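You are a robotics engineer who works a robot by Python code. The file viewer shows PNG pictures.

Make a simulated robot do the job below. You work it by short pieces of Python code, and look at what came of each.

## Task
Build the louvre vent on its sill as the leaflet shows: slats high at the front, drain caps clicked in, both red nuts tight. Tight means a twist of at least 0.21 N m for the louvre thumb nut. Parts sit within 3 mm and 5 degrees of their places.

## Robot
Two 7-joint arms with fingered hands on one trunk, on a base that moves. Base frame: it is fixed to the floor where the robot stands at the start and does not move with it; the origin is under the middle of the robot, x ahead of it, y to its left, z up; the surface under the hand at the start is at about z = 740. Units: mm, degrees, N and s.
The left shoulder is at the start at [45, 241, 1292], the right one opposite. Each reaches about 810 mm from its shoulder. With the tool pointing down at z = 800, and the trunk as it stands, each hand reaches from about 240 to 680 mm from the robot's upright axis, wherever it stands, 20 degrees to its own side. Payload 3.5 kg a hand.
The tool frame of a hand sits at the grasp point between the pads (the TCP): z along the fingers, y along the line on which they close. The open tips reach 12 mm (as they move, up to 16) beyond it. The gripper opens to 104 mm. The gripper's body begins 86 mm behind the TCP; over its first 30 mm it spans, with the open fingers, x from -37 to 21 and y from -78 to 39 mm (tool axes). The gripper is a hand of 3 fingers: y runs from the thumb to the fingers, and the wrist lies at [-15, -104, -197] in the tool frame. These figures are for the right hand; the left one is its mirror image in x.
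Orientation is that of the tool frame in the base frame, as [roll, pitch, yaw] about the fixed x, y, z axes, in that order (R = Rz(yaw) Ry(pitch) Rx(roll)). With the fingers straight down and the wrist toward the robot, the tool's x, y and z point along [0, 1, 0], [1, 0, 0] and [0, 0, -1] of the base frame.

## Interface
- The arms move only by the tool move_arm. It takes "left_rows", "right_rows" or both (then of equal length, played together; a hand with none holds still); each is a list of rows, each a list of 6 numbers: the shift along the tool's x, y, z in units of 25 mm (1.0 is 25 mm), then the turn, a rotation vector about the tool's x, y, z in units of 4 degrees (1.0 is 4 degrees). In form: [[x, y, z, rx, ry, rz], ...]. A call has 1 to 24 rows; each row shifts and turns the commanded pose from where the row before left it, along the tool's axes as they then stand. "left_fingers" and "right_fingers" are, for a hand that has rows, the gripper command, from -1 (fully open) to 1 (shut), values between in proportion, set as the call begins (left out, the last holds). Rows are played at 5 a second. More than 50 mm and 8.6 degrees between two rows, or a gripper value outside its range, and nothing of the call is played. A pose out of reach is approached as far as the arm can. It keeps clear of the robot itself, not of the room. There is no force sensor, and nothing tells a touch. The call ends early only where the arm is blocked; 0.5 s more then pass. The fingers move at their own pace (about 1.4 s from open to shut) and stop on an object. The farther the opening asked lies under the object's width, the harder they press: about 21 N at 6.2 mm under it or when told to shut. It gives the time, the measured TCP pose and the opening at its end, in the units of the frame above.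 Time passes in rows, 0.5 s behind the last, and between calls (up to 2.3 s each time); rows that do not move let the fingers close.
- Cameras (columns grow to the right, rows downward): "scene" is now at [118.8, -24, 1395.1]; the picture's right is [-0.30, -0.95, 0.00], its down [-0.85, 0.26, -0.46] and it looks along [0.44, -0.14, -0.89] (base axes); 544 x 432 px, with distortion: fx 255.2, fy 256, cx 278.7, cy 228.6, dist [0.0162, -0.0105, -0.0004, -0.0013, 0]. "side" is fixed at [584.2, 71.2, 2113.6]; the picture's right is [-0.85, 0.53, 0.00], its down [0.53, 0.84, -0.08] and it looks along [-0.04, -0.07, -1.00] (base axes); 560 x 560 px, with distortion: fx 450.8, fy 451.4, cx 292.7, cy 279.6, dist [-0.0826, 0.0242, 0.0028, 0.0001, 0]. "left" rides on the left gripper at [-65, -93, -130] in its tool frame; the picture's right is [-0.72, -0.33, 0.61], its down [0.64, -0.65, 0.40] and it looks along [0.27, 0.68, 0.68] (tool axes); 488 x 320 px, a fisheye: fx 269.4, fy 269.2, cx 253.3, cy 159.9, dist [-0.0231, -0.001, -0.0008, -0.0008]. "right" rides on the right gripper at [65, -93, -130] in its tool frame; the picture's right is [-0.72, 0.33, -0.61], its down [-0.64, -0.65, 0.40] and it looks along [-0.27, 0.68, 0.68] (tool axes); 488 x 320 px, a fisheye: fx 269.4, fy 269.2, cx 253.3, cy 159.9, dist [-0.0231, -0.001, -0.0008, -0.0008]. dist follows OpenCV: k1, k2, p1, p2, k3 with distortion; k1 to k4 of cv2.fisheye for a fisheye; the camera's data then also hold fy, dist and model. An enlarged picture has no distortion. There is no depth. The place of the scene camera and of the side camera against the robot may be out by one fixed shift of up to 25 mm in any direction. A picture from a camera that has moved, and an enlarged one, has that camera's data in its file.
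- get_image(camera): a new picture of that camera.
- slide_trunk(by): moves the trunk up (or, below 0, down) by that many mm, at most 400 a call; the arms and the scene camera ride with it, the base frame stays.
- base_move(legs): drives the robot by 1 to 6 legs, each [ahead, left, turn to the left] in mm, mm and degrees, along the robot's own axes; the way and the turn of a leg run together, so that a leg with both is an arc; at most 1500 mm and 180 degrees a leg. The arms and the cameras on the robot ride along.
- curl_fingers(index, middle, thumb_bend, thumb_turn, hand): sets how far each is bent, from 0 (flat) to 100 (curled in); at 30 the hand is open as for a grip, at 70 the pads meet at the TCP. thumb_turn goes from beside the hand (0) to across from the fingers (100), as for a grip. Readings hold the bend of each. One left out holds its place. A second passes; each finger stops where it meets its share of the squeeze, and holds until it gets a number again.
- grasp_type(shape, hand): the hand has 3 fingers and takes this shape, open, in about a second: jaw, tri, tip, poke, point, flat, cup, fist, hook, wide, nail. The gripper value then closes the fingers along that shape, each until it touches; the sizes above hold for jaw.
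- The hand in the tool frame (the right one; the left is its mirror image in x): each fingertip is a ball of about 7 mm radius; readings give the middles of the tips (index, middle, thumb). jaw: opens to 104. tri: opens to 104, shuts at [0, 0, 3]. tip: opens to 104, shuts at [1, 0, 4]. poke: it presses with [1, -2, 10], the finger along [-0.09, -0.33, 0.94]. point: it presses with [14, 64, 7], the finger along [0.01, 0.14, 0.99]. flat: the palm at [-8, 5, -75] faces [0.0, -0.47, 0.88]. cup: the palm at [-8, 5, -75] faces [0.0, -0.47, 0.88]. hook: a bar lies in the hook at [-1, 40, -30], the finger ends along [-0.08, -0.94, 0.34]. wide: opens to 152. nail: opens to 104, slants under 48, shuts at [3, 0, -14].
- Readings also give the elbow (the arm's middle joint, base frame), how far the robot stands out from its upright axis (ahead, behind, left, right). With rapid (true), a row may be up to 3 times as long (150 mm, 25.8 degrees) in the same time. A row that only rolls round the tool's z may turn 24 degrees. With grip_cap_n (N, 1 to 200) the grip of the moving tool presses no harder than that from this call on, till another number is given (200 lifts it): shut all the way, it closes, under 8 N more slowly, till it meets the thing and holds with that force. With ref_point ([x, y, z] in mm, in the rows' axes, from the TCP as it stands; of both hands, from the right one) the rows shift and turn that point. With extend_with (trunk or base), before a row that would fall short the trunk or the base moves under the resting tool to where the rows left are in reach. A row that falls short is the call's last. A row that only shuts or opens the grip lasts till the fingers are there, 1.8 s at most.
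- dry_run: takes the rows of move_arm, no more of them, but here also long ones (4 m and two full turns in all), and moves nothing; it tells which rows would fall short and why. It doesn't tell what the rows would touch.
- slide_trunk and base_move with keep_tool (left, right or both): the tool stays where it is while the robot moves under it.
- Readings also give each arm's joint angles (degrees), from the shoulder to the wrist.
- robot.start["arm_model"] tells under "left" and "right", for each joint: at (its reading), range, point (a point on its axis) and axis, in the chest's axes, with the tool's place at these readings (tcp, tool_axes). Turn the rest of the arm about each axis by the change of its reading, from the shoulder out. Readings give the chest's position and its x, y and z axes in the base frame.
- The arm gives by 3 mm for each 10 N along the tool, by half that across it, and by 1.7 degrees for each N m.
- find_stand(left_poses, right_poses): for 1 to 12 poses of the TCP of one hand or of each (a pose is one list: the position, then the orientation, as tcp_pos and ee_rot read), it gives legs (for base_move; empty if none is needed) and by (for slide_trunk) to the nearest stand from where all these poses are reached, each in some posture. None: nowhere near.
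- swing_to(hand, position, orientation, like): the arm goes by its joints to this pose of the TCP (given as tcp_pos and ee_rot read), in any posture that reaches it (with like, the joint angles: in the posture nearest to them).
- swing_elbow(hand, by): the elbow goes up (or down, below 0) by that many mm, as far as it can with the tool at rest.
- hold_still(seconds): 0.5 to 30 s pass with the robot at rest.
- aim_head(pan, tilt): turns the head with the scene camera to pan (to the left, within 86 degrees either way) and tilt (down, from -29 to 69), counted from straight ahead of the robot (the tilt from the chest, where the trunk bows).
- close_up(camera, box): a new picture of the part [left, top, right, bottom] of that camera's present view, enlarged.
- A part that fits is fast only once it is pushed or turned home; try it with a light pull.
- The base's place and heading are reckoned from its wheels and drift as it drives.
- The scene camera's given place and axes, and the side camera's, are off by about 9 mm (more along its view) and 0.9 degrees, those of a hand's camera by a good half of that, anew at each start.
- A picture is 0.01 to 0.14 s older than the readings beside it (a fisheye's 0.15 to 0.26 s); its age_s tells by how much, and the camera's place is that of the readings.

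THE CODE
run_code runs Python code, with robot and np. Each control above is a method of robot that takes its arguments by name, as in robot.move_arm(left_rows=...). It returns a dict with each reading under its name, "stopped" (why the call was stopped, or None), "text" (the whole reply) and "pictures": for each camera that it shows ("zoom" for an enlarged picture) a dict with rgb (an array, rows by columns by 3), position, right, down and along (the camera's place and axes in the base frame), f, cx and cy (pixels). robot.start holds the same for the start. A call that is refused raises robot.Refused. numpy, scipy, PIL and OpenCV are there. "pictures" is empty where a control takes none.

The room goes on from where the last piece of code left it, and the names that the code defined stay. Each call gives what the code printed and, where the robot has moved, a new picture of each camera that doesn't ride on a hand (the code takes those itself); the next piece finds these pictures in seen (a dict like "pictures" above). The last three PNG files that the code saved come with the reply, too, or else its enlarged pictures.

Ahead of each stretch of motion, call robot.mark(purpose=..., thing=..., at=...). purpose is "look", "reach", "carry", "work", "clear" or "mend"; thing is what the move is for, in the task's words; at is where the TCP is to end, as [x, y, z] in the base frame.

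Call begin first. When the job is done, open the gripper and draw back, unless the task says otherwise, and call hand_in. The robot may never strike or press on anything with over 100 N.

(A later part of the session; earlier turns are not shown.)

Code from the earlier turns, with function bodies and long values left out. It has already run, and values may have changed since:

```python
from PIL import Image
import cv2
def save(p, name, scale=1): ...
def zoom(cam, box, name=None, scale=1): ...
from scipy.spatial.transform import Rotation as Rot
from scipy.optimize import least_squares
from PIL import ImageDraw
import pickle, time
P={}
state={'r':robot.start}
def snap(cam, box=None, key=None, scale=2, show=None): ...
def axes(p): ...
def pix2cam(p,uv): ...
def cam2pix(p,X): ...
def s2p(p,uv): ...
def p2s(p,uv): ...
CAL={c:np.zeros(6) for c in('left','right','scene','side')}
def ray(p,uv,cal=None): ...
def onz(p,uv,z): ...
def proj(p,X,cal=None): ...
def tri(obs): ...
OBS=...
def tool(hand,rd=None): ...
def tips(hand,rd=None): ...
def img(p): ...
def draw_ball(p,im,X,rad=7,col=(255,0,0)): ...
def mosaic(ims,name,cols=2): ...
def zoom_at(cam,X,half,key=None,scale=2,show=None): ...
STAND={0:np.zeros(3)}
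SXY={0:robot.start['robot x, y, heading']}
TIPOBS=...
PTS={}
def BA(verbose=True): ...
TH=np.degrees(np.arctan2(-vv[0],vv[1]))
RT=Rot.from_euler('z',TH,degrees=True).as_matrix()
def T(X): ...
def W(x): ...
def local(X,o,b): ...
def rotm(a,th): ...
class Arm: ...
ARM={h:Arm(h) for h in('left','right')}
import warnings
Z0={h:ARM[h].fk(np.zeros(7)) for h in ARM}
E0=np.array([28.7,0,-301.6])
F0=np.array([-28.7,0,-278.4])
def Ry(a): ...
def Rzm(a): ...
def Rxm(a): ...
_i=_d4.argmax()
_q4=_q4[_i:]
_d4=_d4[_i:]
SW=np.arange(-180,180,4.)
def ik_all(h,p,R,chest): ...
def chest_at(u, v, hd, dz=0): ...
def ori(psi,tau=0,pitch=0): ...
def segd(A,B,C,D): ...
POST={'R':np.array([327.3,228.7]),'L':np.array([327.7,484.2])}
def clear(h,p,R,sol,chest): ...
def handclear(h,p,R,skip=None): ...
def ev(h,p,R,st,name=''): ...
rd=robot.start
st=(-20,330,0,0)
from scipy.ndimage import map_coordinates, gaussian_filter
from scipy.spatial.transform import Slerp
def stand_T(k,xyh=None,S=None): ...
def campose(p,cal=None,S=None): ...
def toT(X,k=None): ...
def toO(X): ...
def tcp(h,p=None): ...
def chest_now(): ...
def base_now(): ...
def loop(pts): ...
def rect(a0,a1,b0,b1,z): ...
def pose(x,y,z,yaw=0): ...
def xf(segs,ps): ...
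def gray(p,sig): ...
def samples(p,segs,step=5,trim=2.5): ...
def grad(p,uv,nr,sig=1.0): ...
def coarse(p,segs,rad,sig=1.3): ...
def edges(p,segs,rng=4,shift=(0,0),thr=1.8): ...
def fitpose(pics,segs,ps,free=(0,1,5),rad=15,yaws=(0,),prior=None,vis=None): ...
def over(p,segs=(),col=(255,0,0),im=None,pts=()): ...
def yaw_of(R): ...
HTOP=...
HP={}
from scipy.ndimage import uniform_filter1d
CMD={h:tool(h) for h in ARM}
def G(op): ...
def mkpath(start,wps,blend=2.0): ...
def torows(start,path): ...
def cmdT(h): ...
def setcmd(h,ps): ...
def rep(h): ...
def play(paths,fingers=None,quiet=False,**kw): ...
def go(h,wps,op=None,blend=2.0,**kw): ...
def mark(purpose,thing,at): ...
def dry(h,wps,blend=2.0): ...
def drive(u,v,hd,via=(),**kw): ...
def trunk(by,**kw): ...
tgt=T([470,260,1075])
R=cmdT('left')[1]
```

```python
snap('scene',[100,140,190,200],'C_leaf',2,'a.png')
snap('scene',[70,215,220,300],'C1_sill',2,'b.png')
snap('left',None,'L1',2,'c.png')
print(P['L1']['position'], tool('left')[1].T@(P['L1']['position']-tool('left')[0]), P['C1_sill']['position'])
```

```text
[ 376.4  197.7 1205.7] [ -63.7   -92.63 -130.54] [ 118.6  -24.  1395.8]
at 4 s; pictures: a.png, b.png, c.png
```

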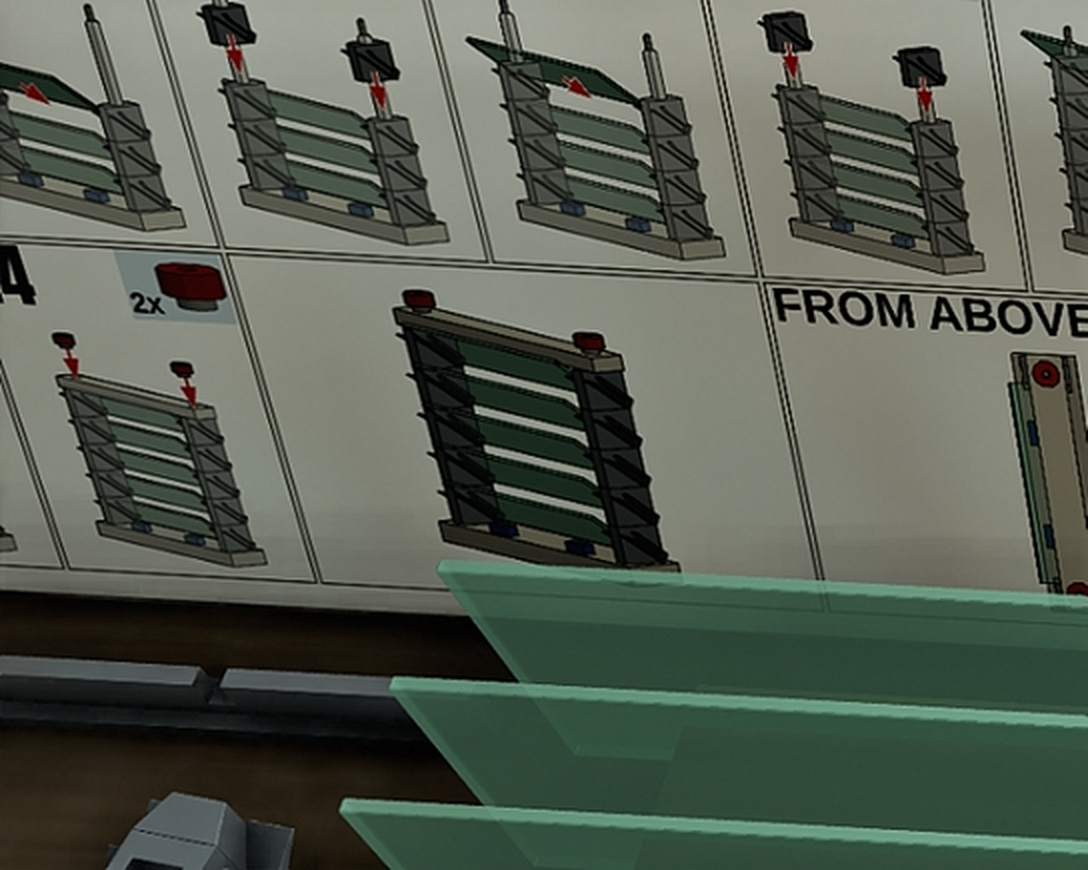

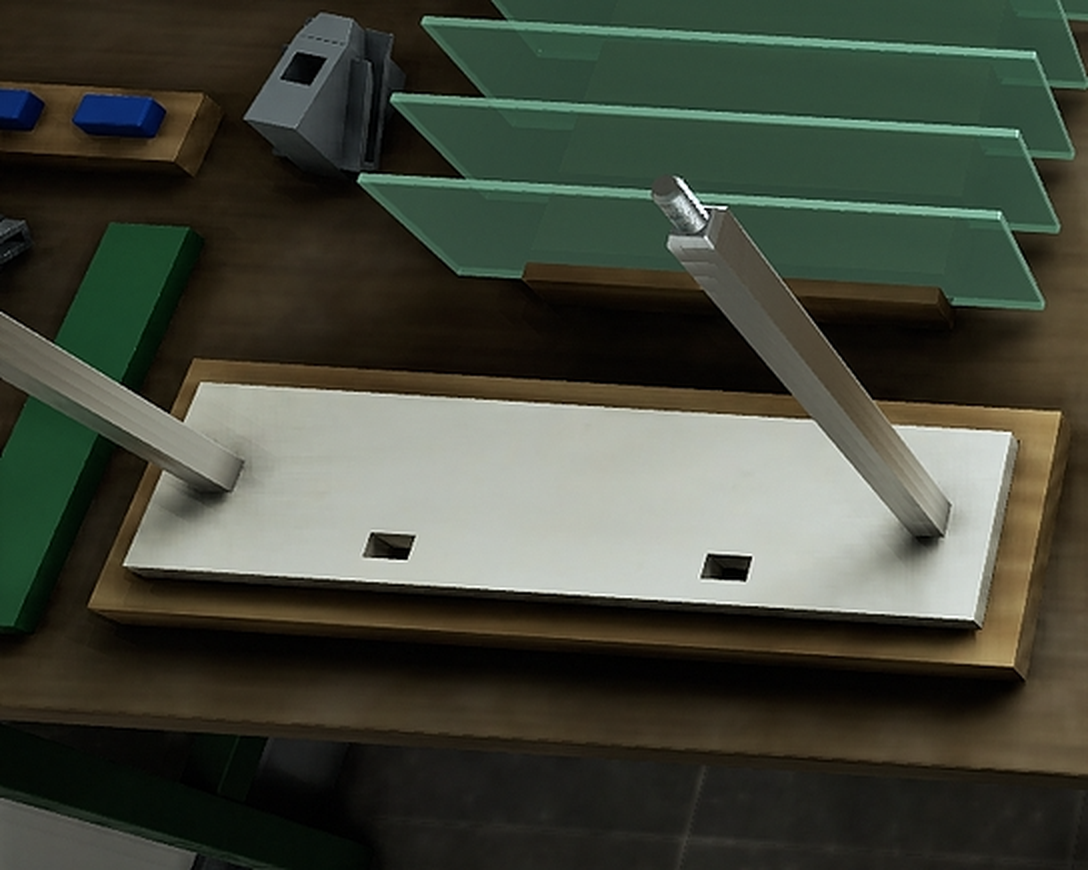

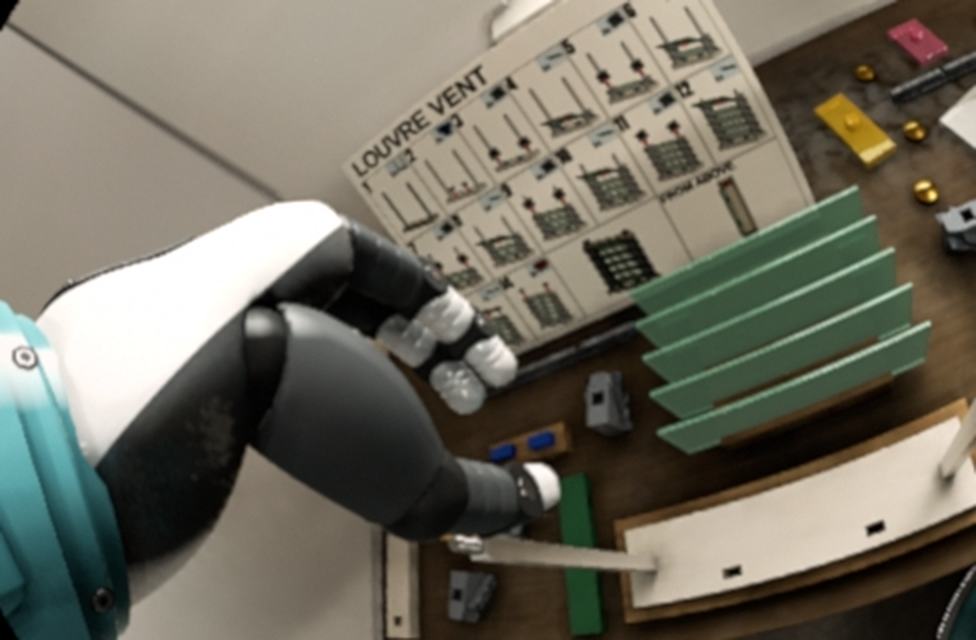

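```python
def corner(du,dv,L=22,g=1.0): return [(np.array([du*g,0,0.]),np.array([du*L,0,0.])),(np.array([0,dv*g,0.]),np.array([0,dv*L,0.]))]
LM={}
ZS=771.3
for n,X,sg in (('sNR',(292.3,206,ZS),corner(1,1)),('sFR',(362.3,206,ZS),corner(-1,1)),('sNL',(292.5,506,ZS),corner(1,-1)),('sFL',(362.5,506,ZS),corner(-1,-1)),
               ('dR',(306,296.3,ZS),rect(-4.5,4.5,-8,8,0)),('dL',(306.3,416.2,ZS),rect(-4.5,4.5,-8,8,0)),
               ('bFR',(375.4,192.7,759),corner(-1,1)),('bNR',(280,193,759),corner(1,1)),('bNL',(280,519,759),corner(1,-1)),('bFL',(375.4,519,759),corner(-1,-1))):
    LM[n]=(sg,0); PTS.setdefault(n,np.array(X,float)); OBS.setdefault(n,{})
for n in HP: LM[n]=(HTOP,yaw_of(HP[n][1])); PTS.setdefault(n,HP[n][0]); OBS.setdefault(n,{})
LM['rN']=(rect(-6.7,6.7,-6.7,6.7,0),-1.3); PTS['rN']=np.array([300.,821,754]); OBS['rN']={}
LM['rF']=(rect(-6.7,6.7,-6.7,6.7,0),-1.3); PTS['rF']=np.array([555.6,815,754]); OBS['rF']={}
SAMEZ=[['H%d'%i for i in range(1,11)],['N1','N2'],['sNR','sFR','dR','dL','sNL','sFL'],['bFR','bNR','bNL','bFL'],['rN','rF']]
cnt=[0]
def spot(cam,names,rad_mm=4,add=True,full=None,minq=3.0):
    """zoom on each landmark that is in view, fit it, and keep the sighting"""
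    full=full or snap(cam,None,None,1); h,w=full['rgb'].shape[:2]; c,R=campose(full); out={}; ims=[]
    for n in names:
        X=PTS[n]
        if (X-c)@R[:,2]<20: continue
        uv=proj(full,X)
        if not(8<uv[0]<w-8 and 8<uv[1]<h-8): continue
        dist=np.linalg.norm(X-c); half=int(np.clip(42*full['f']/dist,w/12,80)); hh=int(half*h/w) if cam=='scene' else half
        x0=int(np.clip(uv[0]-half,0,w-2*half)); y0=int(np.clip(uv[1]-hh,0,h-2*hh)); cnt[0]+=1; key=f'{cam}{cnt[0]}'
        p=snap(cam,[x0,y0,x0+2*half,y0+2*hh],key,1); sg,yw=LM[n]
        try:
            ps,e,k=fitpose([p],sg,pose(*X,yw),free=(0,1),rad=max(3,rad_mm*p['f']/dist))
        except Exception as ex:
            continue
        s=samples(p,xf(sg,ps),3); g=grad(p,s[:,1:3],s[:,3:5]); q=min(np.median(g[s[:,0]==i]) for i in set(s[:,0])) if len(sg)<=2 else np.percentile(g,30)
        ok=q>minq and e<0.5; out[n]=(ps[0]-X,round(e,2),round(q,1),key,ok)
        x,y=proj(p,ps[0]); r=int(np.clip(34*p['f']/dist,50,240)); im=over(p,xf(sg,ps),(0,255,0) if ok else (255,0,0)).crop((x-r,y-r,x+r,y+r)).resize((200,200),Image.LANCZOS); ImageDraw.Draw(im).text((3,3),cam+' '+n,fill=(255,255,0)); ims.append(im)
        if ok and add: OBS[n][key]=(float(x),float(y))
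        for k in list(p):
            if k.startswith('_g'): del p[k]
    print(cam,{n:(np.round(o[0][:2],1).tolist(),o[2],'ok' if o[4] else 'BAD') for n,o in out.items()})
    return out,ims
t0=time.time(); ims=[]
for cam in('scene','side','left'):
    o,i=spot(cam,list(LM)); ims+=i
mosaic(ims,'a.png',8); print(time.time()-t0)
```

```text
scene {'sNR': ([-0.1, 1.3], np.float64(13.7), 'ok'), 'sFR': ([-0.3, 0.4], np.float64(15.1), 'ok'), 'sNL': ([1.0, -0.5], np.float64(28.4), 'ok'), 'sFL': ([0.7, -0.6], np.float64(31.5), 'ok'), 'dR': ([-0.2, 0.3], np.float64(42.5), 'ok'), 'dL': ([-0.1, -0.2], np.float64(29.7), 'ok'), 'bFR': ([0.2, 0.8], np.float64(21.4), 'ok'), 'bNR': ([-0.0, 0.8], np.float64(15.4), 'ok'), 'bNL': ([1.4, 2.5], np.float64(14.1), 'ok'), 'bFL': ([1.7, 2.1], np.float64(19.0), 'ok'), 'H1': ([-0.1, 0.3], np.float64(30.0), 'ok'), 'H2': ([-0.1, 0.1], np.float64(30.8), 'ok'), 'H3': ([-0.2, -0.1], np.float64(25.3), 'ok'), 'H4': ([-0.2, -0.2], np.float64(31.7), 'ok'), 'H7': ([-0.3, -0.8], np.float64(16.7), 'ok'), 'H8': ([-0.1, -1.0], np.float64(0.5), 'BAD'), 'H9': ([-0.0, -1.0], np.float64(10.5), 'ok'), 'H10': ([-0.8, -2.3], np.float64(5.4), 'ok'), 'H5': ([-0.5, -0.2], np.float64(23.0), 'ok'), 'H6': ([-0.6, -0.1], np.float64(16.4), 'ok'), 'rF': ([2.1, 0.4], np.float64(0.9), 'BAD')}
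side {'sNR': ([1.2, 1.4], np.float64(6.1), 'ok'), 'sFR': ([1.1, 0.5], np.float64(24.0), 'ok'), 'sNL': ([1.4, 2.0], np.float64(0.2), 'BAD'), 'sFL': ([2.0, -0.3], np.float64(22.6), 'ok'), 'dR': ([-0.4, 0.3], np.float64(31.3), 'ok'), 'dL': ([-0.3, 0.2], np.float64(23.1), 'ok'), 'bFR': ([1.3, 0.0], np.float64(24.6), 'ok'), 'bNR': ([-1.0, 0.0], np.float64(25.1), 'ok'), 'bNL': ([0.3, 5.1], np.float64(17.4), 'ok'), 'bFL': ([2.4, 1.3], np.float64(20.8), 'ok'), 'H1': ([-0.0, 0.2], np.float64(16.5), 'ok'), 'H2': ([-0.1, 0.3], np.float64(30.6), 'ok'), 'H3': ([0.2, 0.1], np.float64(29.8), 'ok'), 'H4': ([0.3, 0.1], np.float64(33.2), 'ok'), 'H7': ([-0.3, 0.3], np.float64(12.9), 'ok'), 'H8': ([-0.1, 0.2], np.float64(11.1), 'ok'), 'H9': ([-0.2, 0.3], np.float64(11.2), 'ok'), 'H10': ([-0.2, 0.3], np.float64(21.2), 'ok'), 'H5': ([-0.0, 0.4], np.float64(3.5), 'ok'), 'H6': ([-0.1, 0.6], np.float64(24.8), 'ok'), 'rN': ([-0.0, -0.0], np.float64(33.5), 'ok'), 'rF': ([0.1, -0.1], np.float64(30.4), 'ok')}
left {'sNL': ([0.3, 2.6], np.float64(30.6), 'ok'), 'sFL': ([0.5, 2.3], np.float64(31.8), 'ok'), 'dR': ([-0.3, 3.4], np.float64(33.8), 'ok'), 'dL': ([-0.3, 2.9], np.float64(19.3), 'ok'), 'bNL': ([0.2, 4.5], np.float64(22.2), 'ok'), 'bFL': ([1.0, 4.2], np.float64(23.5), 'ok'), 'H7': ([-1.0, 2.3], np.float64(12.5), 'ok'), 'H8': ([-2.7, 6.4], np.float64(0.3), 'BAD'), 'H9': ([-0.3, 1.1], np.float64(8.5), 'ok'), 'H10': ([-1.6, 4.4], np.float64(0.6), 'BAD'), 'rN': ([0.5, 2.4], np.float64(20.8), 'ok')}
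109.18910908699036
at 4 s; pictures: a.png
```

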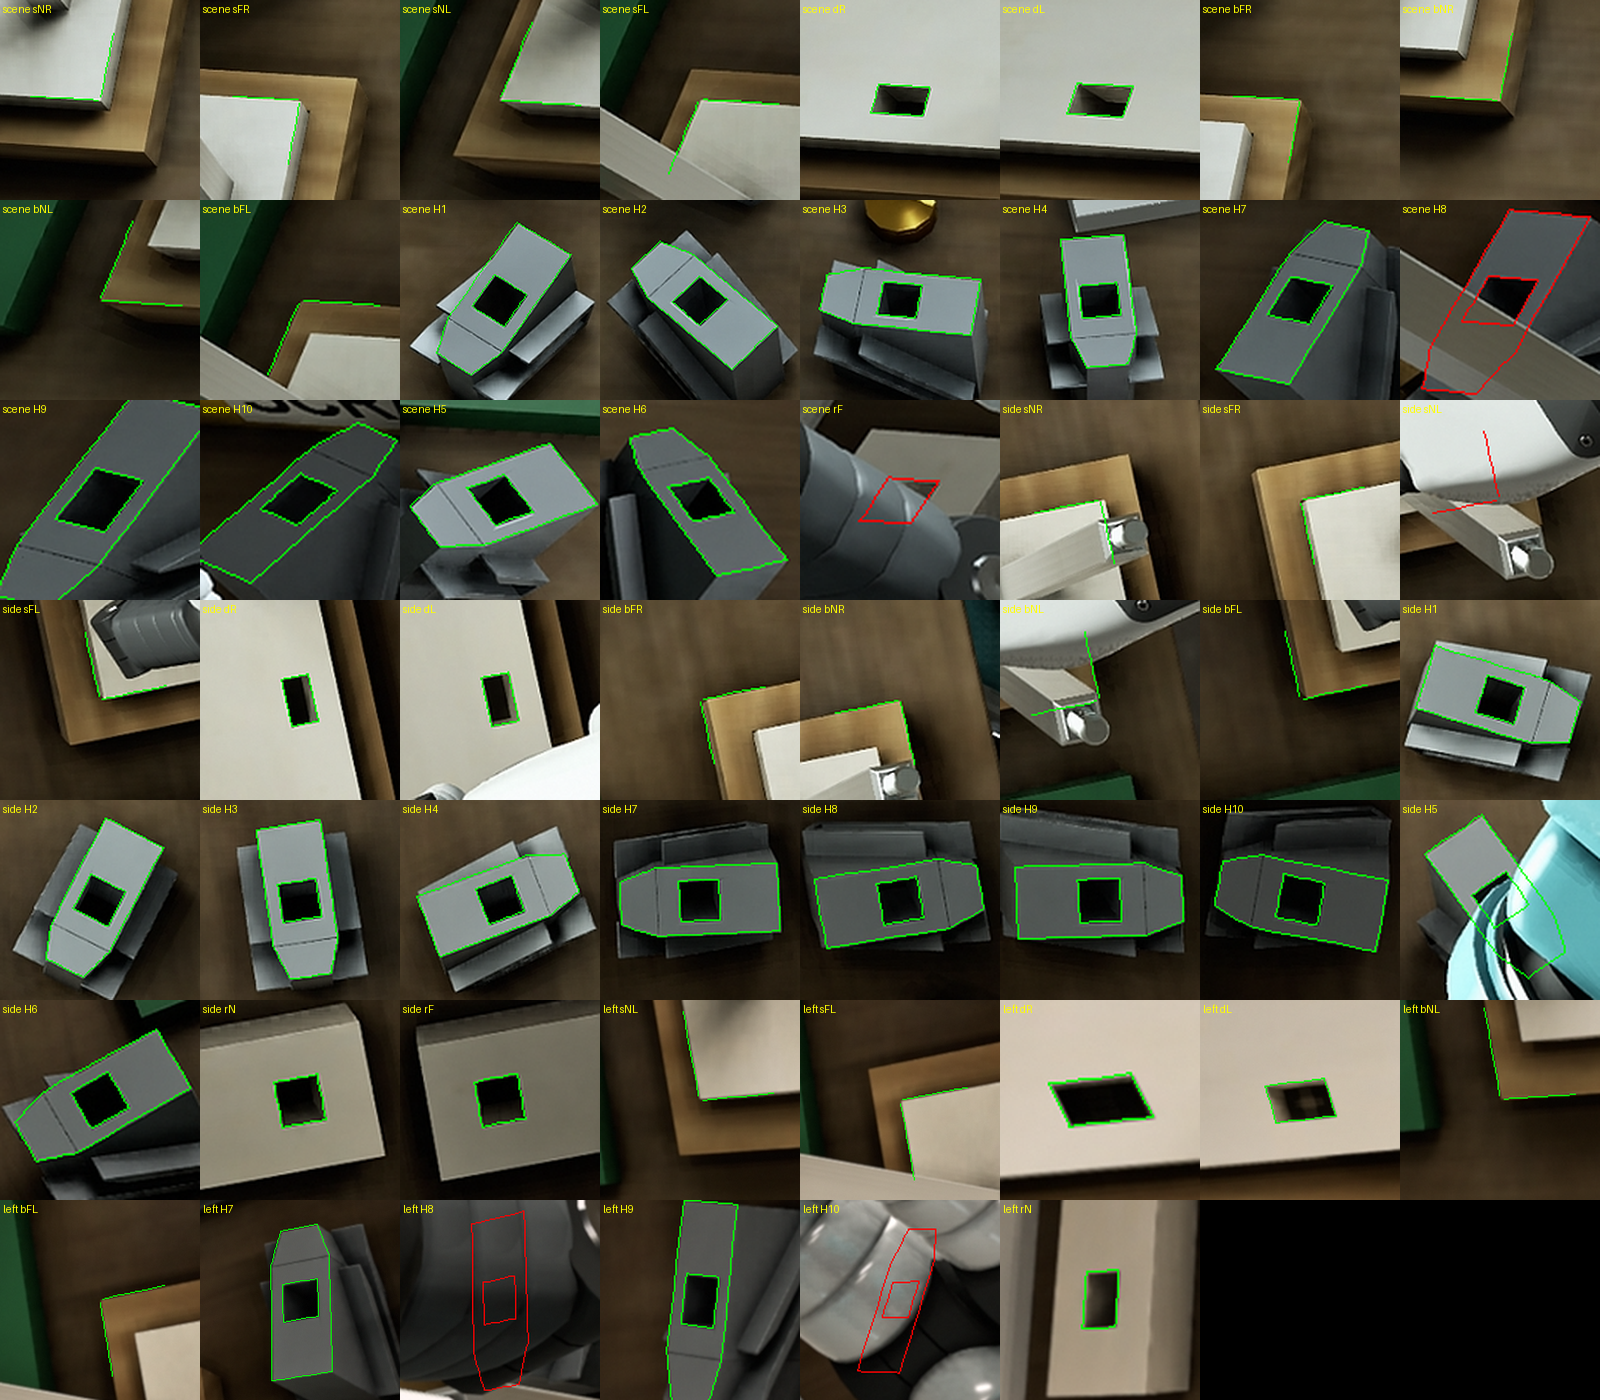

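```python
for n in('bNL','sNR'):
    for k in [k for k in OBS[n] if k.startswith('side')]: del OBS[n][k]
def vid(p): return (p['cam'],p['read']['time_s']) if p['cam']!='side' else ('side',0)
VIEW={}
def rv(v): 
    a=np.radians(v); n=np.linalg.norm(a); return np.eye(3) if n<1e-12 else rotm(a/n,n)
def Rzm(a):
    a=np.radians(a); c,s=np.cos(a),np.sin(a); return np.array([[c,-s,0],[s,c,0],[0,0,1.]])
def campose(p,cal=None,S=None,V=None):
    cal=CAL if cal is None else cal; cc=cal[p['cam']]
    if '_R' not in p: p['_R']=axes(p)
    R=p['_R']; c=np.array(p['position'])+R@cc[:3]; R=R@rv(cc[3:])
    if p['cam']=='side': return RT.T@(c+cal['shift']),RT.T@R
    if p['cam']=='scene': c=c+Rzm(p['read']['robot x, y, heading'][2])@cal['shift']; piv=c
    else: piv=np.array(p['read'][p['cam']+'_tcp_pos'])
    v=(VIEW if V is None else V).get(vid(p))
    if v is not None: Rv=rv(v[3:]); c=piv+Rv@(c-piv)+v[:3]; R=Rv@R
    Rz,t=stand_T(p['stand'],None,S); return Rz@c+t,Rz@R
def true_tcp(h,p=None,S=None,V=None):
    rd=state['r'] if p is None else p['read']; k=state['stand'] if p is None else p['stand']; t,R=tool(h,rd)
    v=(VIEW if V is None else V).get((h,rd['time_s']))
    if v is not None: t=t+v[:3]; R=rv(v[3:])@R
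    Rz,o=stand_T(k,None,S); return Rz@t+o,Rz@R
VSIG={'left':(0.8,0.2),'right':(0.8,0.2),'scene':(0.6,0.08)}
FIXZ={}
def BA(verbose=True,only=None):
    """only: list of views; then just these views and their stands are fitted"""
    ob={}
    for k in OBS:
        if len(OBS[k])<2 and only is None: continue
        if k not in PTS: PTS[k]=tri(OBS[k])[0]
        for pk,uv in OBS[k].items():
            p=P[pk]
            if only is not None and vid(p) not in only: continue
            auto=pk[0].islower() or k[0]=='H'; s=0.7 if not auto else (0.5 if k[0] in 'sb' else 0.15)
            ob.setdefault(vid(p),[p,[],[],[]]); e=ob[vid(p)]; e[1].append(k); e[2].append(pix2cam(p,s2p(p,uv))[0]); e[3].append(s)
    names=sorted({k for e in ob.values() for k in e[1]}); ni={k:i for i,k in enumerate(names)}; X0=np.array([PTS[k] for k in names])
    for e in ob.values(): e[1]=np.array([ni[k] for k in e[1]]); e[2]=np.array(e[2]); e[3]=np.array(e[3])
    cams=['left','right','scene','side']; vk=[v for v in ob if v[0]!='side']; sk=sorted({ob[v][0]['stand'] for v in vk}-{0})
    if only is not None and not any(v[0]=='scene' for v in only): sk=[]
    tb=[(P[pk],h,j,pix2cam(P[pk],s2p(P[pk],uv))[0],s) for pk,h,j,uv,s in TIPOBS] if only is None else []
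    x0=np.concatenate([STAND[k] for k in sk]+[VIEW.get(v,np.zeros(6)) for v in vk]+([CAL[c] for c in cams]+[CAL['shift'],X0.ravel()] if only is None else []))
    def unpack(x):
        S=dict(STAND); S.update({k:x[3*i:3*i+3] for i,k in enumerate(sk)}); o=3*len(sk)
        V=dict(VIEW); V.update({v:x[o+6*i:o+6*i+6] for i,v in enumerate(vk)}); o+=6*len(vk)
        if only is not None: return CAL,S,V,X0
        cal={c:x[o+6*i:o+6*i+6] for i,c in enumerate(cams)}; cal['shift']=x[o+24:o+27]; return cal,S,V,x[o+27:].reshape(-1,3)
    def res(x,detail=False):
        cal,S,V,X=unpack(x); out=[]; det=[]
        for v,(p,i,d,s) in ob.items():
            c,R=campose(p,cal,S,V); w=(X[i]-c)@R; e=w-d*(w*d).sum(1)[:,None]; out.append((e/(s+0.0002*np.linalg.norm(w,axis=1))[:,None]).ravel())
            if detail: det+=[(names[a],v,round(float(b),1)) for a,b in zip(i,np.linalg.norm(e,axis=1))]
        for p,h,j,d,s in tb:
            c,R=campose(p,cal,S,V); t,Rt=true_tcp(h,p,S,V); w=(t+Rt@(p['read'][h+'_fingertips'][j] if np.isscalar(j) else j)-c)@R; e=w-d*(w@d); out.append(e/s)
            if detail: det.append((h+str(j),vid(p),round(float(np.linalg.norm(e)),1)))
        for v in vk: out+= [V[v][:3]/VSIG[v[0]][0],V[v][3:]/VSIG[v[0]][1]]
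        for k in sk: out.append(S[k]/[100,100,10])
        if only is None:
            for g in SAMEZ:
                z=np.array([X[ni[k],2] for k in g if k in ni])
                if len(z)>1: out.append((z-z.mean())/0.1)
            out.append(((X-X0)/30).ravel())
            for c in cams:
                s=(3.5,0.35) if c in('left','right') else (7,0.6); out+=[cal[c][:3]/s[0],cal[c][3:]/s[1]]
            out.append(cal['shift']/12)
        return det if detail else np.concatenate(out)
    sol=least_squares(res,x0,loss='soft_l1',f_scale=2,x_scale='jac',max_nfev=25)
    cal,S,V,X=unpack(sol.x); CAL.update(cal); STAND.update(S); VIEW.update(V)
    if only is None: PTS.update({k:X[i] for k,i in ni.items()})
    if verbose:
        if only is None: print({c:np.round(CAL[c],2).tolist() for c in CAL})
        for k in sk[-3:]: print('stand',k,STAND[k])
        for v in vk[-8:]: print(v,VIEW[v])
        det=res(sol.x,True); print('rms',round(float(np.sqrt(np.mean([d[2]**2 for d in det]))),2),[d for d in det if d[2]>1.0])
t0=time.time(); BA(); print(time.time()-t0)
print({k:np.round(PTS[k],1).tolist() for k in PTS})
mark('reach','drain cap',(389,551,1075))
drive(-80,290,0)
print(state['r']['text'])
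```

```text
{'left': [5.24, -1.6, -5.7, 0.2, 0.21, 0.21], 'right': [-0.13, -2.47, 0.39, 0.06, -0.18, 0.12], 'scene': [1.96, -1.76, -1.59, 0.79, 0.42, -0.51], 'side': [2.11, 1.4, -1.53, -0.31, -0.59, -0.22], 'shift': [-2.21, 0.86, 11.83]}
('scene', 0.0) [-0.04  0.08  0.2   0.   -0.   -0.02]
('left', 0.0) [ 0.05  0.6  -0.01  0.1  -0.05 -0.08]
('scene', 3.6) [ 0.04 -0.09 -0.18 -0.02 -0.01  0.03]
('right', 0.0) [ 0.18  0.14 -0.3   0.07  0.04 -0.01]
('left', 3.6) [-0.23 -0.83  0.29 -0.08  0.02 -0.06]
rms 0.74 [('gf', ('side', 0), 1.3), ('bFR', ('side', 0), 1.2), ('bFL', ('side', 0), 1.1), ('left0', ('left', 0.0), 1.2), ('left2', ('left', 0.0), 1.6), ('right2', ('right', 0.0), 1.2), ('left1', ('side', 0), 2.5), ('right0', ('side', 0), 4.6), ('right1', ('side', 0), 2.5)]
10.08289647102356
{'H1': [337.8, 103.6, 781.5], 'H2': [430.5, 110.7, 781.5], 'H3': [510.4, 119.7, 781.5], 'H4': [524.8, 35.0, 781.5], 'N1': [454.6, 25.9, 758.0], 'gf': [509.1, -37.9, 767.5], 'gb': [526.7, -20.0, 748.0], 'bFR': [375.7, 194.6, 757.7], 'sNR': [291.9, 208.0, 769.1], 'sFR': [362.6, 208.5, 769.1], 'dR': [305.6, 298.8, 769.1], 'N2': [406.7, -382.1, 758.0], 'H6': [753.8, -466.7, 781.5], 'sNL': [292.8, 509.2, 769.1], 'sFL': [363.6, 509.0, 769.1], 'dL': [305.9, 419.0, 769.1], 'bNR': [279.2, 195.0, 757.7], 'bNL': [280.2, 524.0, 757.7], 'bFL': [377.0, 523.7, 757.7], 'H7': [492.2, 510.8, 781.5], 'H8': [409.6, 635.3, 783.5], 'H9': [325.6, 699.4, 781.5], 'H10': [637.6, 734.0, 781.5], 'H5': [511.2, -430.0, 781.5], 'rN': [300.2, 824.3, 754.7], 'rF': [555.6, 815.0, 754.0]}
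legs [[-28.5, 302.4, -20.2]] stopped None base [-84.7  288.2   -0.25] stand 1
time_s: 6.0
left_tcp_pos: [554.5, 381.1, 1075.4]
left_ee_rot: [179.9, 0.0, 69.6]
left_opening: 32.9
left_shape: jaw
left_bend: [57.0, 57.0, 58.0, 100.0]
left_fingertips: [[-6.4, 23.7, 4.6], [11.2, 24.0, 4.1], [0.2, -24.8, 3.0]]
left_joint angles: [68.1, 62.4, -63.7, 124.0, 50.6, -79.1, 58.7]
left_elbow: [379.2, 695.9, 1230.9]
right_tcp_pos: [360.2, -156.3, 1093.7]
right_ee_rot: [-180.0, 0.2, 69.7]
right_opening: 103.4
right_shape: jaw
right_bend: [30.0, 30.0, 30.0, 97.0]
right_fingertips: [[6.2, 57.9, 3.2], [-11.8, 58.4, 3.4], [-0.3, -58.8, 1.7]]
right_joint angles: [34.9, 42.0, -10.1, 120.9, 40.4, -101.1, 27.6]
right_elbow: [45.5, -175.6, 1115.1]
trunk travel left (down, up): [-388.0, 366.0]
robot x, y, heading: [20.3, 299.7, -20.5]
stands out: [550.0, 240.0, 567.0, 514.0]
chest position: [44.9, 292.6, 1294.4]
chest axes: [[0.9354, -0.3471, -0.0679], [0.3479, 0.9375, -0.0005], [0.0638, -0.0231, 0.9977]]
head pan, tilt: [-17.3, 62.8]
at 6 s; pictures: scene, side
```

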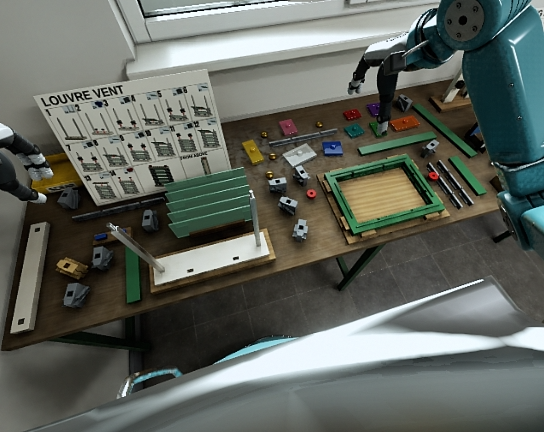

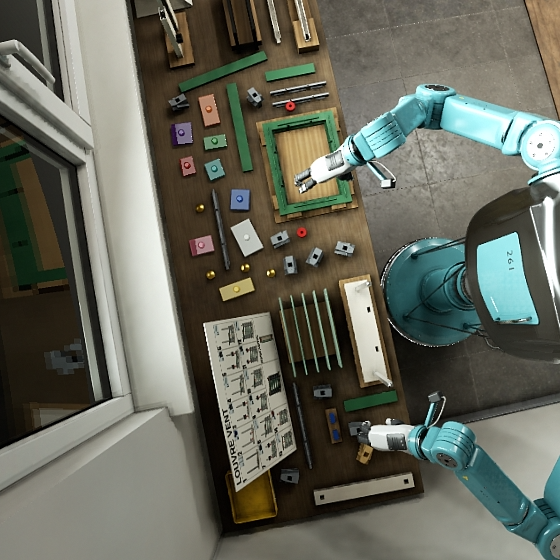

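```python
def fixz():
    for g in SAMEZ:
        z=[PTS[k][2] for k in g if k in PTS and len(OBS.get(k,{}))>=2]
        for k in g:
            if z and k in PTS and len(OBS.get(k,{}))<2:
                if OBS.get(k):
                    pk=list(OBS[k])[0]; PTS[k]=onz(pk,OBS[k][pk],np.mean(z))
                else: PTS[k][2]=np.mean(z)
fixz(); ims=[]
o,i=spot('scene',['H1','H4','dR','dL','H7','H9'],rad_mm=14); ims+=i
BA(only=[('scene',state['r']['time_s'])])
o,i=spot('scene',['H2','H3','H5','H6','H8','H10','rN','rF','sNL','sNR'],rad_mm=4); ims+=i
o,i=spot('left',['dR','dL','H7','H8','H9','H10','rN','rF','sNL','sFL','H3','H2'],rad_mm=6); ims+=i
o,i=spot('right',['dR','dL','H1','H2','H3','H4','H7','sNR','sFR'],rad_mm=6); ims+=i
mosaic(ims,'a.png',8)
a=zoom_at('left',(478,617,762),40,'L2cap',1); b=zoom_at('scene',(478,617,762),45,'C2cap',1); c=zoom_at('side',(478,617,762),46,'S2cap',1)
mosaic([img(a),img(b),img(c)],'b.png',3); save(a,'c.png',2)
```

```text
scene {'H1': ([-0.8, -5.2], np.float64(21.6), 'ok'), 'H4': ([-1.1, -5.7], np.float64(29.0), 'ok'), 'dR': ([-0.2, -5.2], np.float64(41.7), 'ok'), 'dL': ([0.5, -5.2], np.float64(32.6), 'ok'), 'H7': ([0.9, -5.8], np.float64(18.8), 'ok'), 'H9': ([1.6, -5.1], np.float64(11.5), 'ok')}
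stand 1 [0. 0. 0.]
('scene', 6.0) [0. 0. 0. 0. 0. 0.]
rms 5.33 [('H1', ('scene', 6.0), 5.2), ('H4', ('scene', 6.0), 5.8), ('dR', ('scene', 6.0), 5.2), ('dL', ('scene', 6.0), 5.1), ('H7', ('scene', 6.0), 5.7), ('H9', ('scene', 6.0), 4.9)]
scene {'H2': ([-0.6, -5.5], np.float64(27.9), 'ok'), 'H3': ([-0.5, -5.7], np.float64(28.1), 'ok'), 'H5': ([1.5, -3.7], np.float64(1.1), 'BAD'), 'H6': ([-3.3, -5.8], np.float64(16.1), 'ok'), 'H8': ([1.6, -0.8], np.float64(0.4), 'BAD'), 'H10': ([3.5, -2.0], np.float64(0.6), 'BAD'), 'rN': ([2.3, -4.7], np.float64(32.4), 'ok'), 'rF': ([2.8, 2.1], np.float64(0.2), 'BAD'), 'sNL': ([1.2, 0.0], np.float64(4.9), 'ok'), 'sNR': ([-0.3, -4.5], np.float64(26.2), 'ok')}
left {'dL': ([-0.9, -3.0], np.float64(14.2), 'ok'), 'H7': ([-1.5, -6.2], np.float64(14.1), 'ok'), 'H8': ([-0.4, -6.3], np.float64(8.5), 'ok'), 'H10': ([-2.1, -8.5], np.float64(1.4), 'BAD'), 'rF': ([4.0, 0.6], np.float64(0.3), 'BAD'), 'sNL': ([-0.8, -5.4], np.float64(43.1), 'ok'), 'sFL': ([-1.3, -2.6], np.float64(4.4), 'ok')}
right {'H1': ([-1.8, -4.6], np.float64(17.5), 'ok'), 'H2': ([-1.7, -5.1], np.float64(18.3), 'ok'), 'H3': ([-1.7, -5.4], np.float64(19.2), 'ok'), 'H4': ([-1.8, -5.4], np.float64(20.2), 'ok'), 'sFR': ([-1.7, -4.7], np.float64(8.5), 'ok')}
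at 6 s; pictures: a.png, b.png, c.png
```

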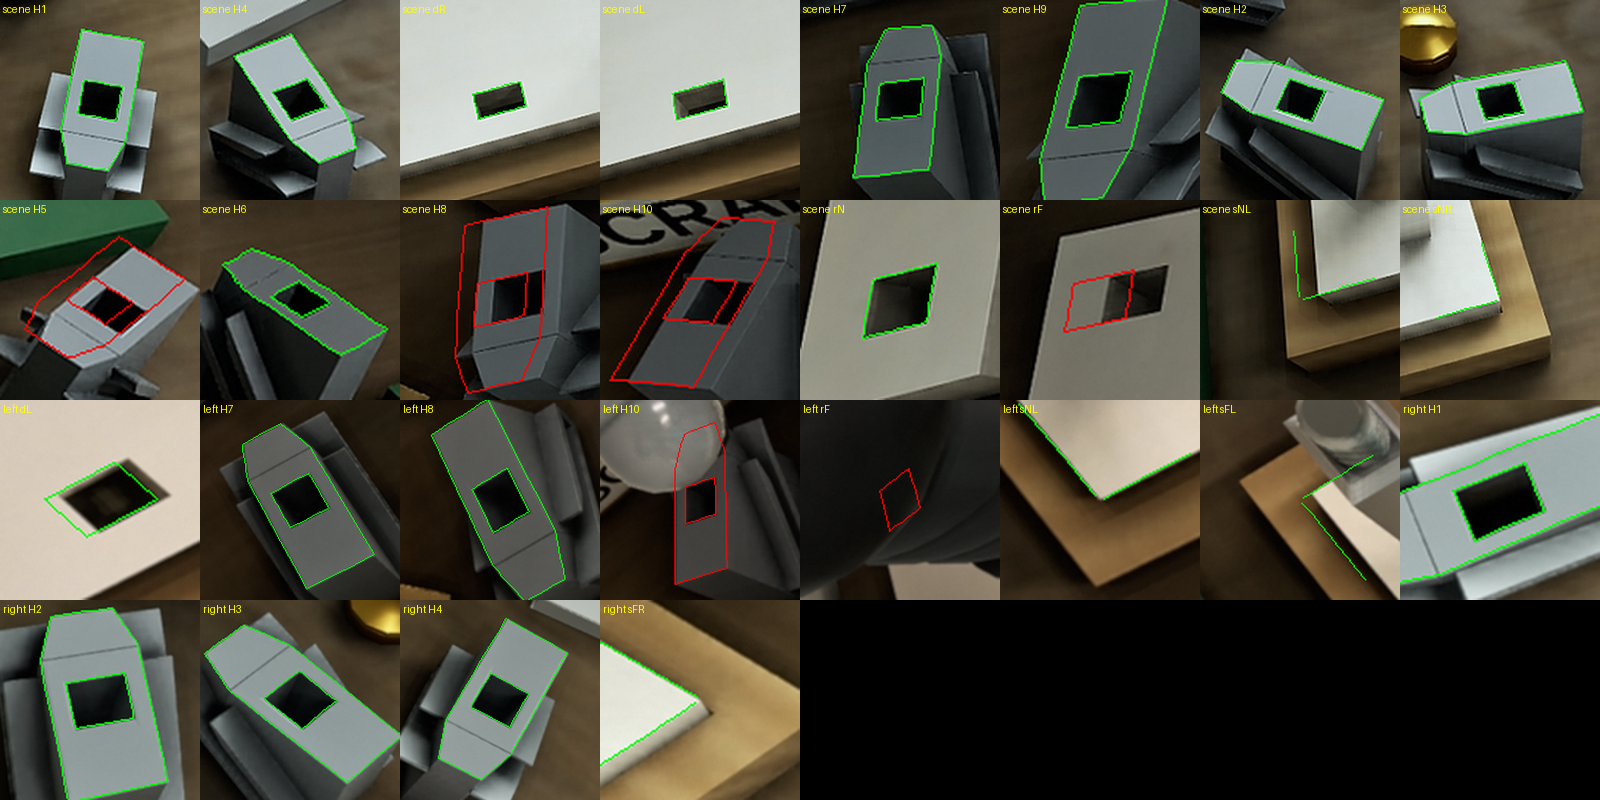

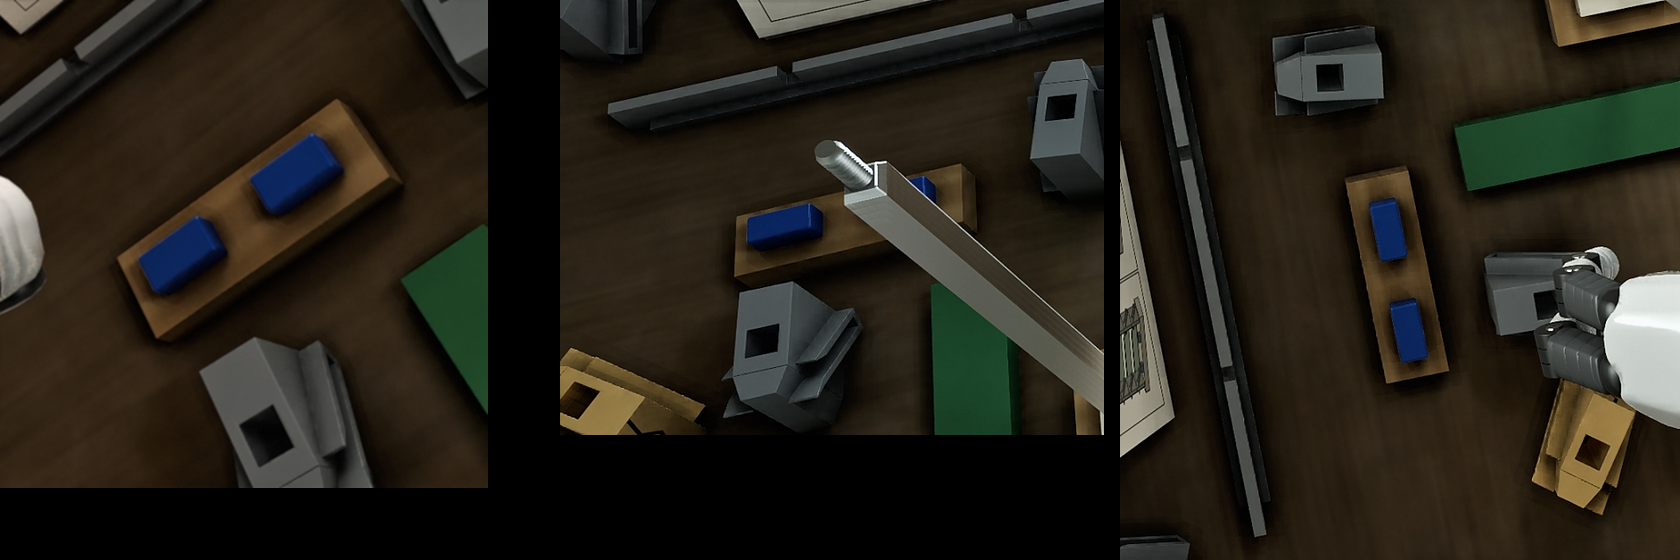

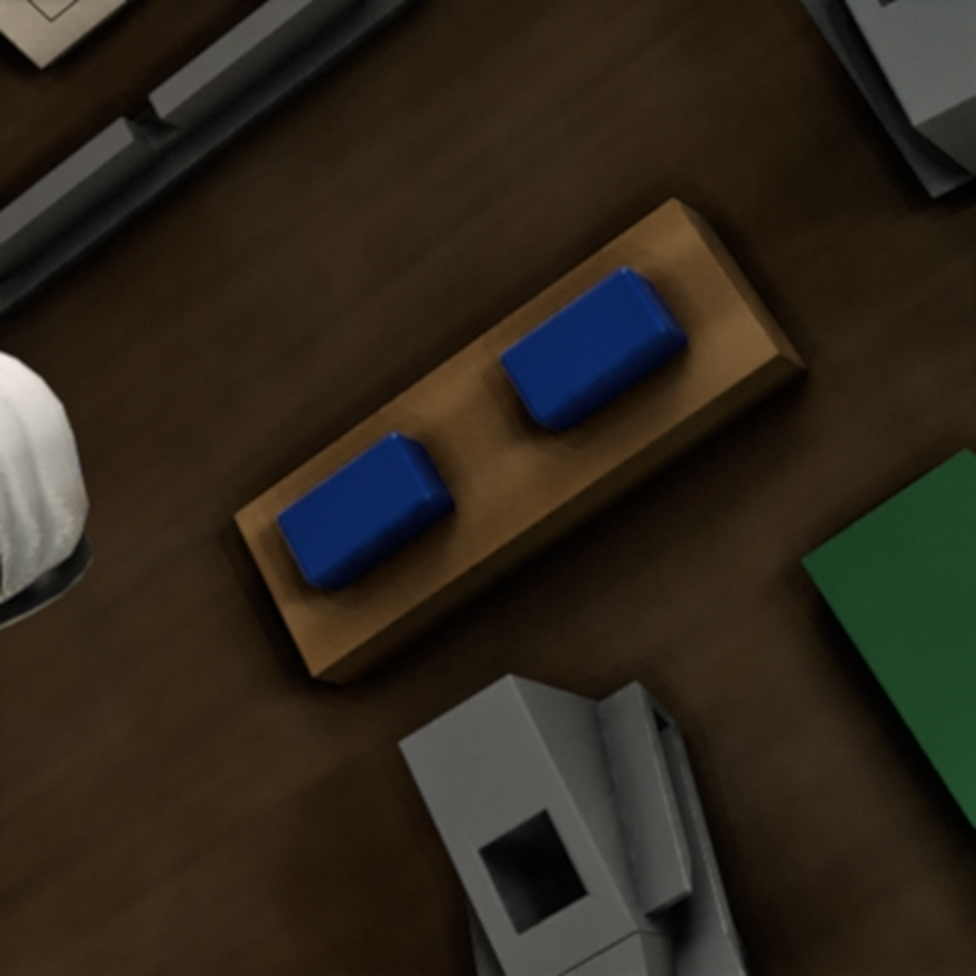

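```python
class Sol: pass
def least_squares(fun,x0,loss='soft_l1',f_scale=1.0,max_nfev=12,**kw):
    x=np.array(x0,float); r=fun(x)
    for it in range(max_nfev):
        J=np.empty((len(r),len(x)))
        for j in range(len(x)):
            y=x.copy(); y[j]+=1e-3; J[:,j]=(fun(y)-r)/1e-3
        dx=np.zeros(len(x))
        for k in range(15):
            z=((r+J@dx)/f_scale)**2; w=1/np.sqrt(1+z) if loss=='soft_l1' else (1/(1+z) if loss=='cauchy' else np.ones(len(z)))
            H=J.T@(J*w[:,None]); dx=-np.linalg.solve(H+1e-6*np.eye(len(x)),J.T@(w*r))
        x=x+dx; r=fun(x)
        if np.abs(dx).max()<0.01: break
    s=Sol(); s.x=x; s.H=H; state['sol']=s; return s
def drop(n,cam,t=None):
    t=state['r']['time_s'] if t is None else t
    for k in [k for k in OBS[n] if vid(P[k])==(cam,t)]: del OBS[n][k]
drop('sNL','scene'); drop('dL','left'); drop('sFL','left'); drop('sFR','right')
BA(only=[('scene',6.0)])
BA(); fixz()
ims=[]
o,i=spot('scene',['H5','H8','H10','rF'],rad_mm=4); ims+=i
o,i=spot('left',['dL','H10'],rad_mm=3); ims+=i
BA(); fixz()
print({k:np.round(PTS[k],1).tolist() for k in PTS}); print(base_now())
mosaic(ims,'a.png',8)
for n,ob in (('block NR top',{'L2cap':(391,176),'C2cap':(968-560,205),'S2cap':(1408-1120,176)}),('block FL top',{'L2cap':(117,258),'C2cap':(736-560,216),'S2cap':(1388-1120,382)}),
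   ('block NL top',{'L2cap':(156,338),'C2cap':(734-560,273),'S2cap':(1449-1120,372)}),('block NR bottom',{'L2cap':(402,184),'C2cap':(976-560,227)}),
   ('cap2 top c',{'L2cap':(177,253),'C2cap':(782-560,219),'S2cap':(1409-1120,332)}),('cap1 top c',{'L2cap':(290,170),'S2cap':(1390-1120,231)}),
   ('cap2 NR bottom',{'L2cap':(227,253),'C2cap':(822-560,238)}),('stud L',{'C2cap':(828-560,151),'S_postL':(629,783),'L0c':(203,423)})):
    print(n,*tri(ob))
```

```text
stand 1 [1.37 3.98 0.2 ]
('scene', 6.0) [ 0.    0.    0.11 -0.04  0.01  0.  ]
rms 0.22 []
{'left': [5.33, -1.44, -5.71, 0.24, 0.17, 0.19], 'right': [0.03, -2.33, 0.93, 0.08, -0.2, 0.11], 'scene': [2.32, -1.82, -1.81, 0.81, 0.47, -0.52], 'side': [2.35, 2.06, -1.23, -0.25, -0.62, -0.21], 'shift': [-2.28, 1.79, 11.24]}
stand 1 [1.93 3.53 0.19]
('scene', 0.0) [ 0.03  0.03  0.18  0.02 -0.01 -0.03]
('left', 0.0) [-0.06  0.68 -0.1   0.11 -0.01 -0.09]
('scene', 3.6) [ 0.13 -0.13 -0.22 -0.01 -0.01  0.02]
('scene', 6.0) [-0.13  0.13  0.05 -0.02  0.02  0.01]
('right', 6.0) [ 0.03 -0.2  -0.02 -0.04 -0.02  0.01]
('right', 0.0) [ 0.1   0.29 -0.32  0.1   0.07 -0.01]
('left', 3.6) [-0.33 -0.88  0.03 -0.08  0.06 -0.08]
('left', 6.0) [ 0.2  -0.03  0.37 -0.04 -0.1   0.03]
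rms 0.67 [('gf', ('side', 0), 1.3), ('bFR', ('side', 0), 1.2), ('bFL', ('side', 0), 1.1), ('left0', ('left', 0.0), 1.1), ('left2', ('left', 0.0), 1.6), ('left2', ('scene', 0.0), 1.1), ('left1', ('side', 0), 2.6), ('right0', ('side', 0), 4.4), ('right1', ('side', 0), 2.5)]
scene {'H5': ([0.3, -0.5], np.float64(23.7), 'ok'), 'H8': ([-0.1, 0.2], np.float64(14.3), 'ok'), 'H10': ([-0.3, -0.2], np.float64(5.1), 'ok'), 'rF': ([0.1, -0.1], np.float64(25.7), 'ok')}
left {'dL': ([0.2, -0.2], np.float64(28.4), 'ok'), 'H10': ([-0.7, -0.7], np.float64(1.4), 'BAD')}
{'left': [5.42, -1.38, -5.89, 0.26, 0.15, 0.21], 'right': [0.04, -2.32, 0.94, 0.09, -0.21, 0.12], 'scene': [2.28, -1.62, -1.92, 0.81, 0.45, -0.52], 'side': [2.03, 2.05, -1.2, -0.25, -0.59, -0.21], 'shift': [-2.07, 1.58, 11.18]}
stand 1 [1.75 3.44 0.19]
('scene', 0.0) [ 0.01  0.04  0.2   0.01 -0.01 -0.03]
('left', 0.0) [-0.05  0.66 -0.12  0.1  -0.01 -0.08]
('scene', 3.6) [ 0.15 -0.09 -0.17 -0.01 -0.01  0.02]
('scene', 6.0) [-0.14  0.09 -0.01 -0.01  0.01  0.01]
('right', 6.0) [ 0.06 -0.19 -0.02 -0.03 -0.03  0.  ]
('right', 0.0) [ 0.08  0.28 -0.33  0.1   0.08 -0.01]
('left', 3.6) [-0.32 -0.95 -0.02 -0.09  0.07 -0.06]
('left', 6.0) [ 0.19  0.03  0.46 -0.03 -0.12 -0.  ]
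rms 0.67 [('gf', ('side', 0), 1.3), ('bFR', ('side', 0), 1.2), ('bFL', ('side', 0), 1.1), ('left0', ('left', 0.0), 1.1), ('left2', ('left', 0.0), 1.7), ('left2', ('scene', 0.0), 1.1), ('left1', ('side', 0), 2.6), ('right0', ('side', 0), 4.5), ('right1', ('side', 0), 2.6)]
{'H1': [337.7, 103.7, 781.7], 'H2': [430.3, 110.8, 781.7], 'H3': [510.2, 119.7, 781.7], 'H4': [524.7, 35.0, 781.7], 'N1': [454.4, 26.0, 758.1], 'gf': [508.9, -37.7, 767.6], 'gb': [526.5, -19.9, 748.2], 'bFR': [375.6, 194.5, 757.9], 'sNR': [291.9, 208.2, 769.1], 'sFR': [362.5, 208.5, 769.1], 'dR': [305.5, 298.7, 769.1], 'N2': [406.5, -381.9, 758.1], 'H6': [753.5, -466.6, 781.7], 'sNL': [292.8, 509.0, 769.1], 'sFL': [363.6, 508.7, 769.1], 'dL': [305.9, 418.8, 769.1], 'bNR': [279.2, 194.9, 757.9], 'bNL': [280.3, 523.7, 757.9], 'bFL': [377.0, 523.3, 757.9], 'H7': [492.0, 510.4, 781.7], 'H8': [409.8, 638.5, 781.7], 'H9': [325.6, 698.8, 781.7], 'H10': [637.3, 733.3, 781.7], 'H5': [511.0, -429.9, 781.7], 'rN': [300.3, 823.3, 755.4], 'rF': [556.4, 817.0, 755.4]}
[-84.25 292.03  -0.06]
block NR top [463.21 566.19 759.32] [3.16 4.68 3.33]
block FL top [493.76 666.94 754.98] [0.11 0.05 0.08]
block NL top [463.04 667.51 754.84] [0.69 0.82 0.81]
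block NR bottom [461.79 566.59 745.42] [1.12 1.12]
cap2 top c [478.83 641.99 764.58] [0.63 1.05 0.69]
cap1 top c [477.8  592.2  766.55] [0.22 0.22]
cap2 NR bottom [473.11 630.6  751.79] [0.36 0.36]
stud L [ 327.96  486.29 1012.18] [0.35 0.71 1.  ]
at 6 s; pictures: a.png
```

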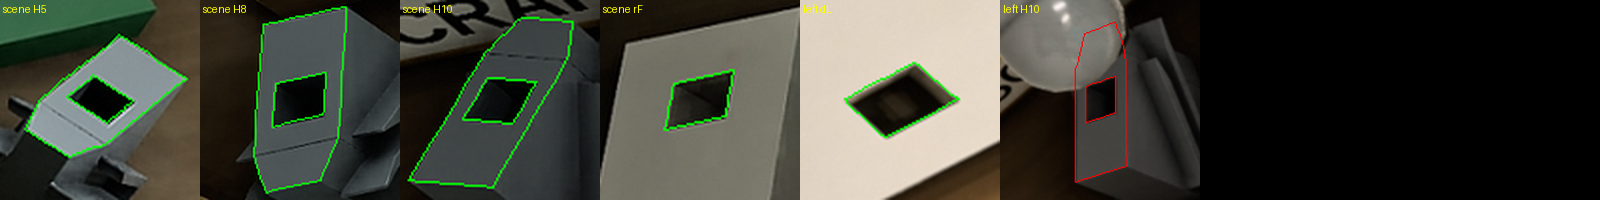

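```python
def warp(p,o,ex,ey,xr,yr,s=6,grid=10):
    """picture laid onto a plane through o with axes ex (right), ey (down)"""
    if isinstance(p,str): p=P[p]
    xs=np.arange(xr[0],xr[1],1/s); ys=np.arange(yr[0],yr[1],1/s); X=o+xs[None,:,None]*np.array(ex,float)+ys[:,None,None]*np.array(ey,float)
    uv=s2p(p,proj(p,X.reshape(-1,3))).reshape(len(ys),len(xs),2).astype(np.float32)
    im=Image.fromarray(cv2.remap(p['rgb'],uv[...,0],uv[...,1],cv2.INTER_CUBIC)); d=ImageDraw.Draw(im,'RGBA')
    if grid:
        for x in np.arange(np.ceil(xr[0]/grid)*grid,xr[1],grid): d.line([(x-xr[0])*s,0,(x-xr[0])*s,im.height],fill=(255,255,0,70)); d.text(((x-xr[0])*s+2,2),'%g'%x,fill=(255,255,0))
        for y in np.arange(np.ceil(yr[0]/grid)*grid,yr[1],grid): d.line([0,(y-yr[0])*s,im.width,(y-yr[0])*s],fill=(255,255,0,70)); d.text((2,(y-yr[0])*s+2),'%g'%y,fill=(255,255,0))
    return im
p=snap('left',[170,110,330,290],'L2h',2); t,R=true_tcp('left')
im=over(p)
for X in state['r']['left_fingertips']: draw_ball(p,im,t+R@X)
im.save('b.png')
warp(snap('left',None,None,1),t,R[:,1],R[:,2],(-80,70),(-100,30),6).save('a.png')
ims=[warp(k,np.array([0,0,765.5]),(0,-1,0),(-1,0,0),(-665,-570),(-500,-455),8,5) for k in('L2cap','S2cap','C2cap')]
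mosaic(ims,'c.png',1)
```

```text
at 6 s; pictures: b.png, a.png, c.png
```

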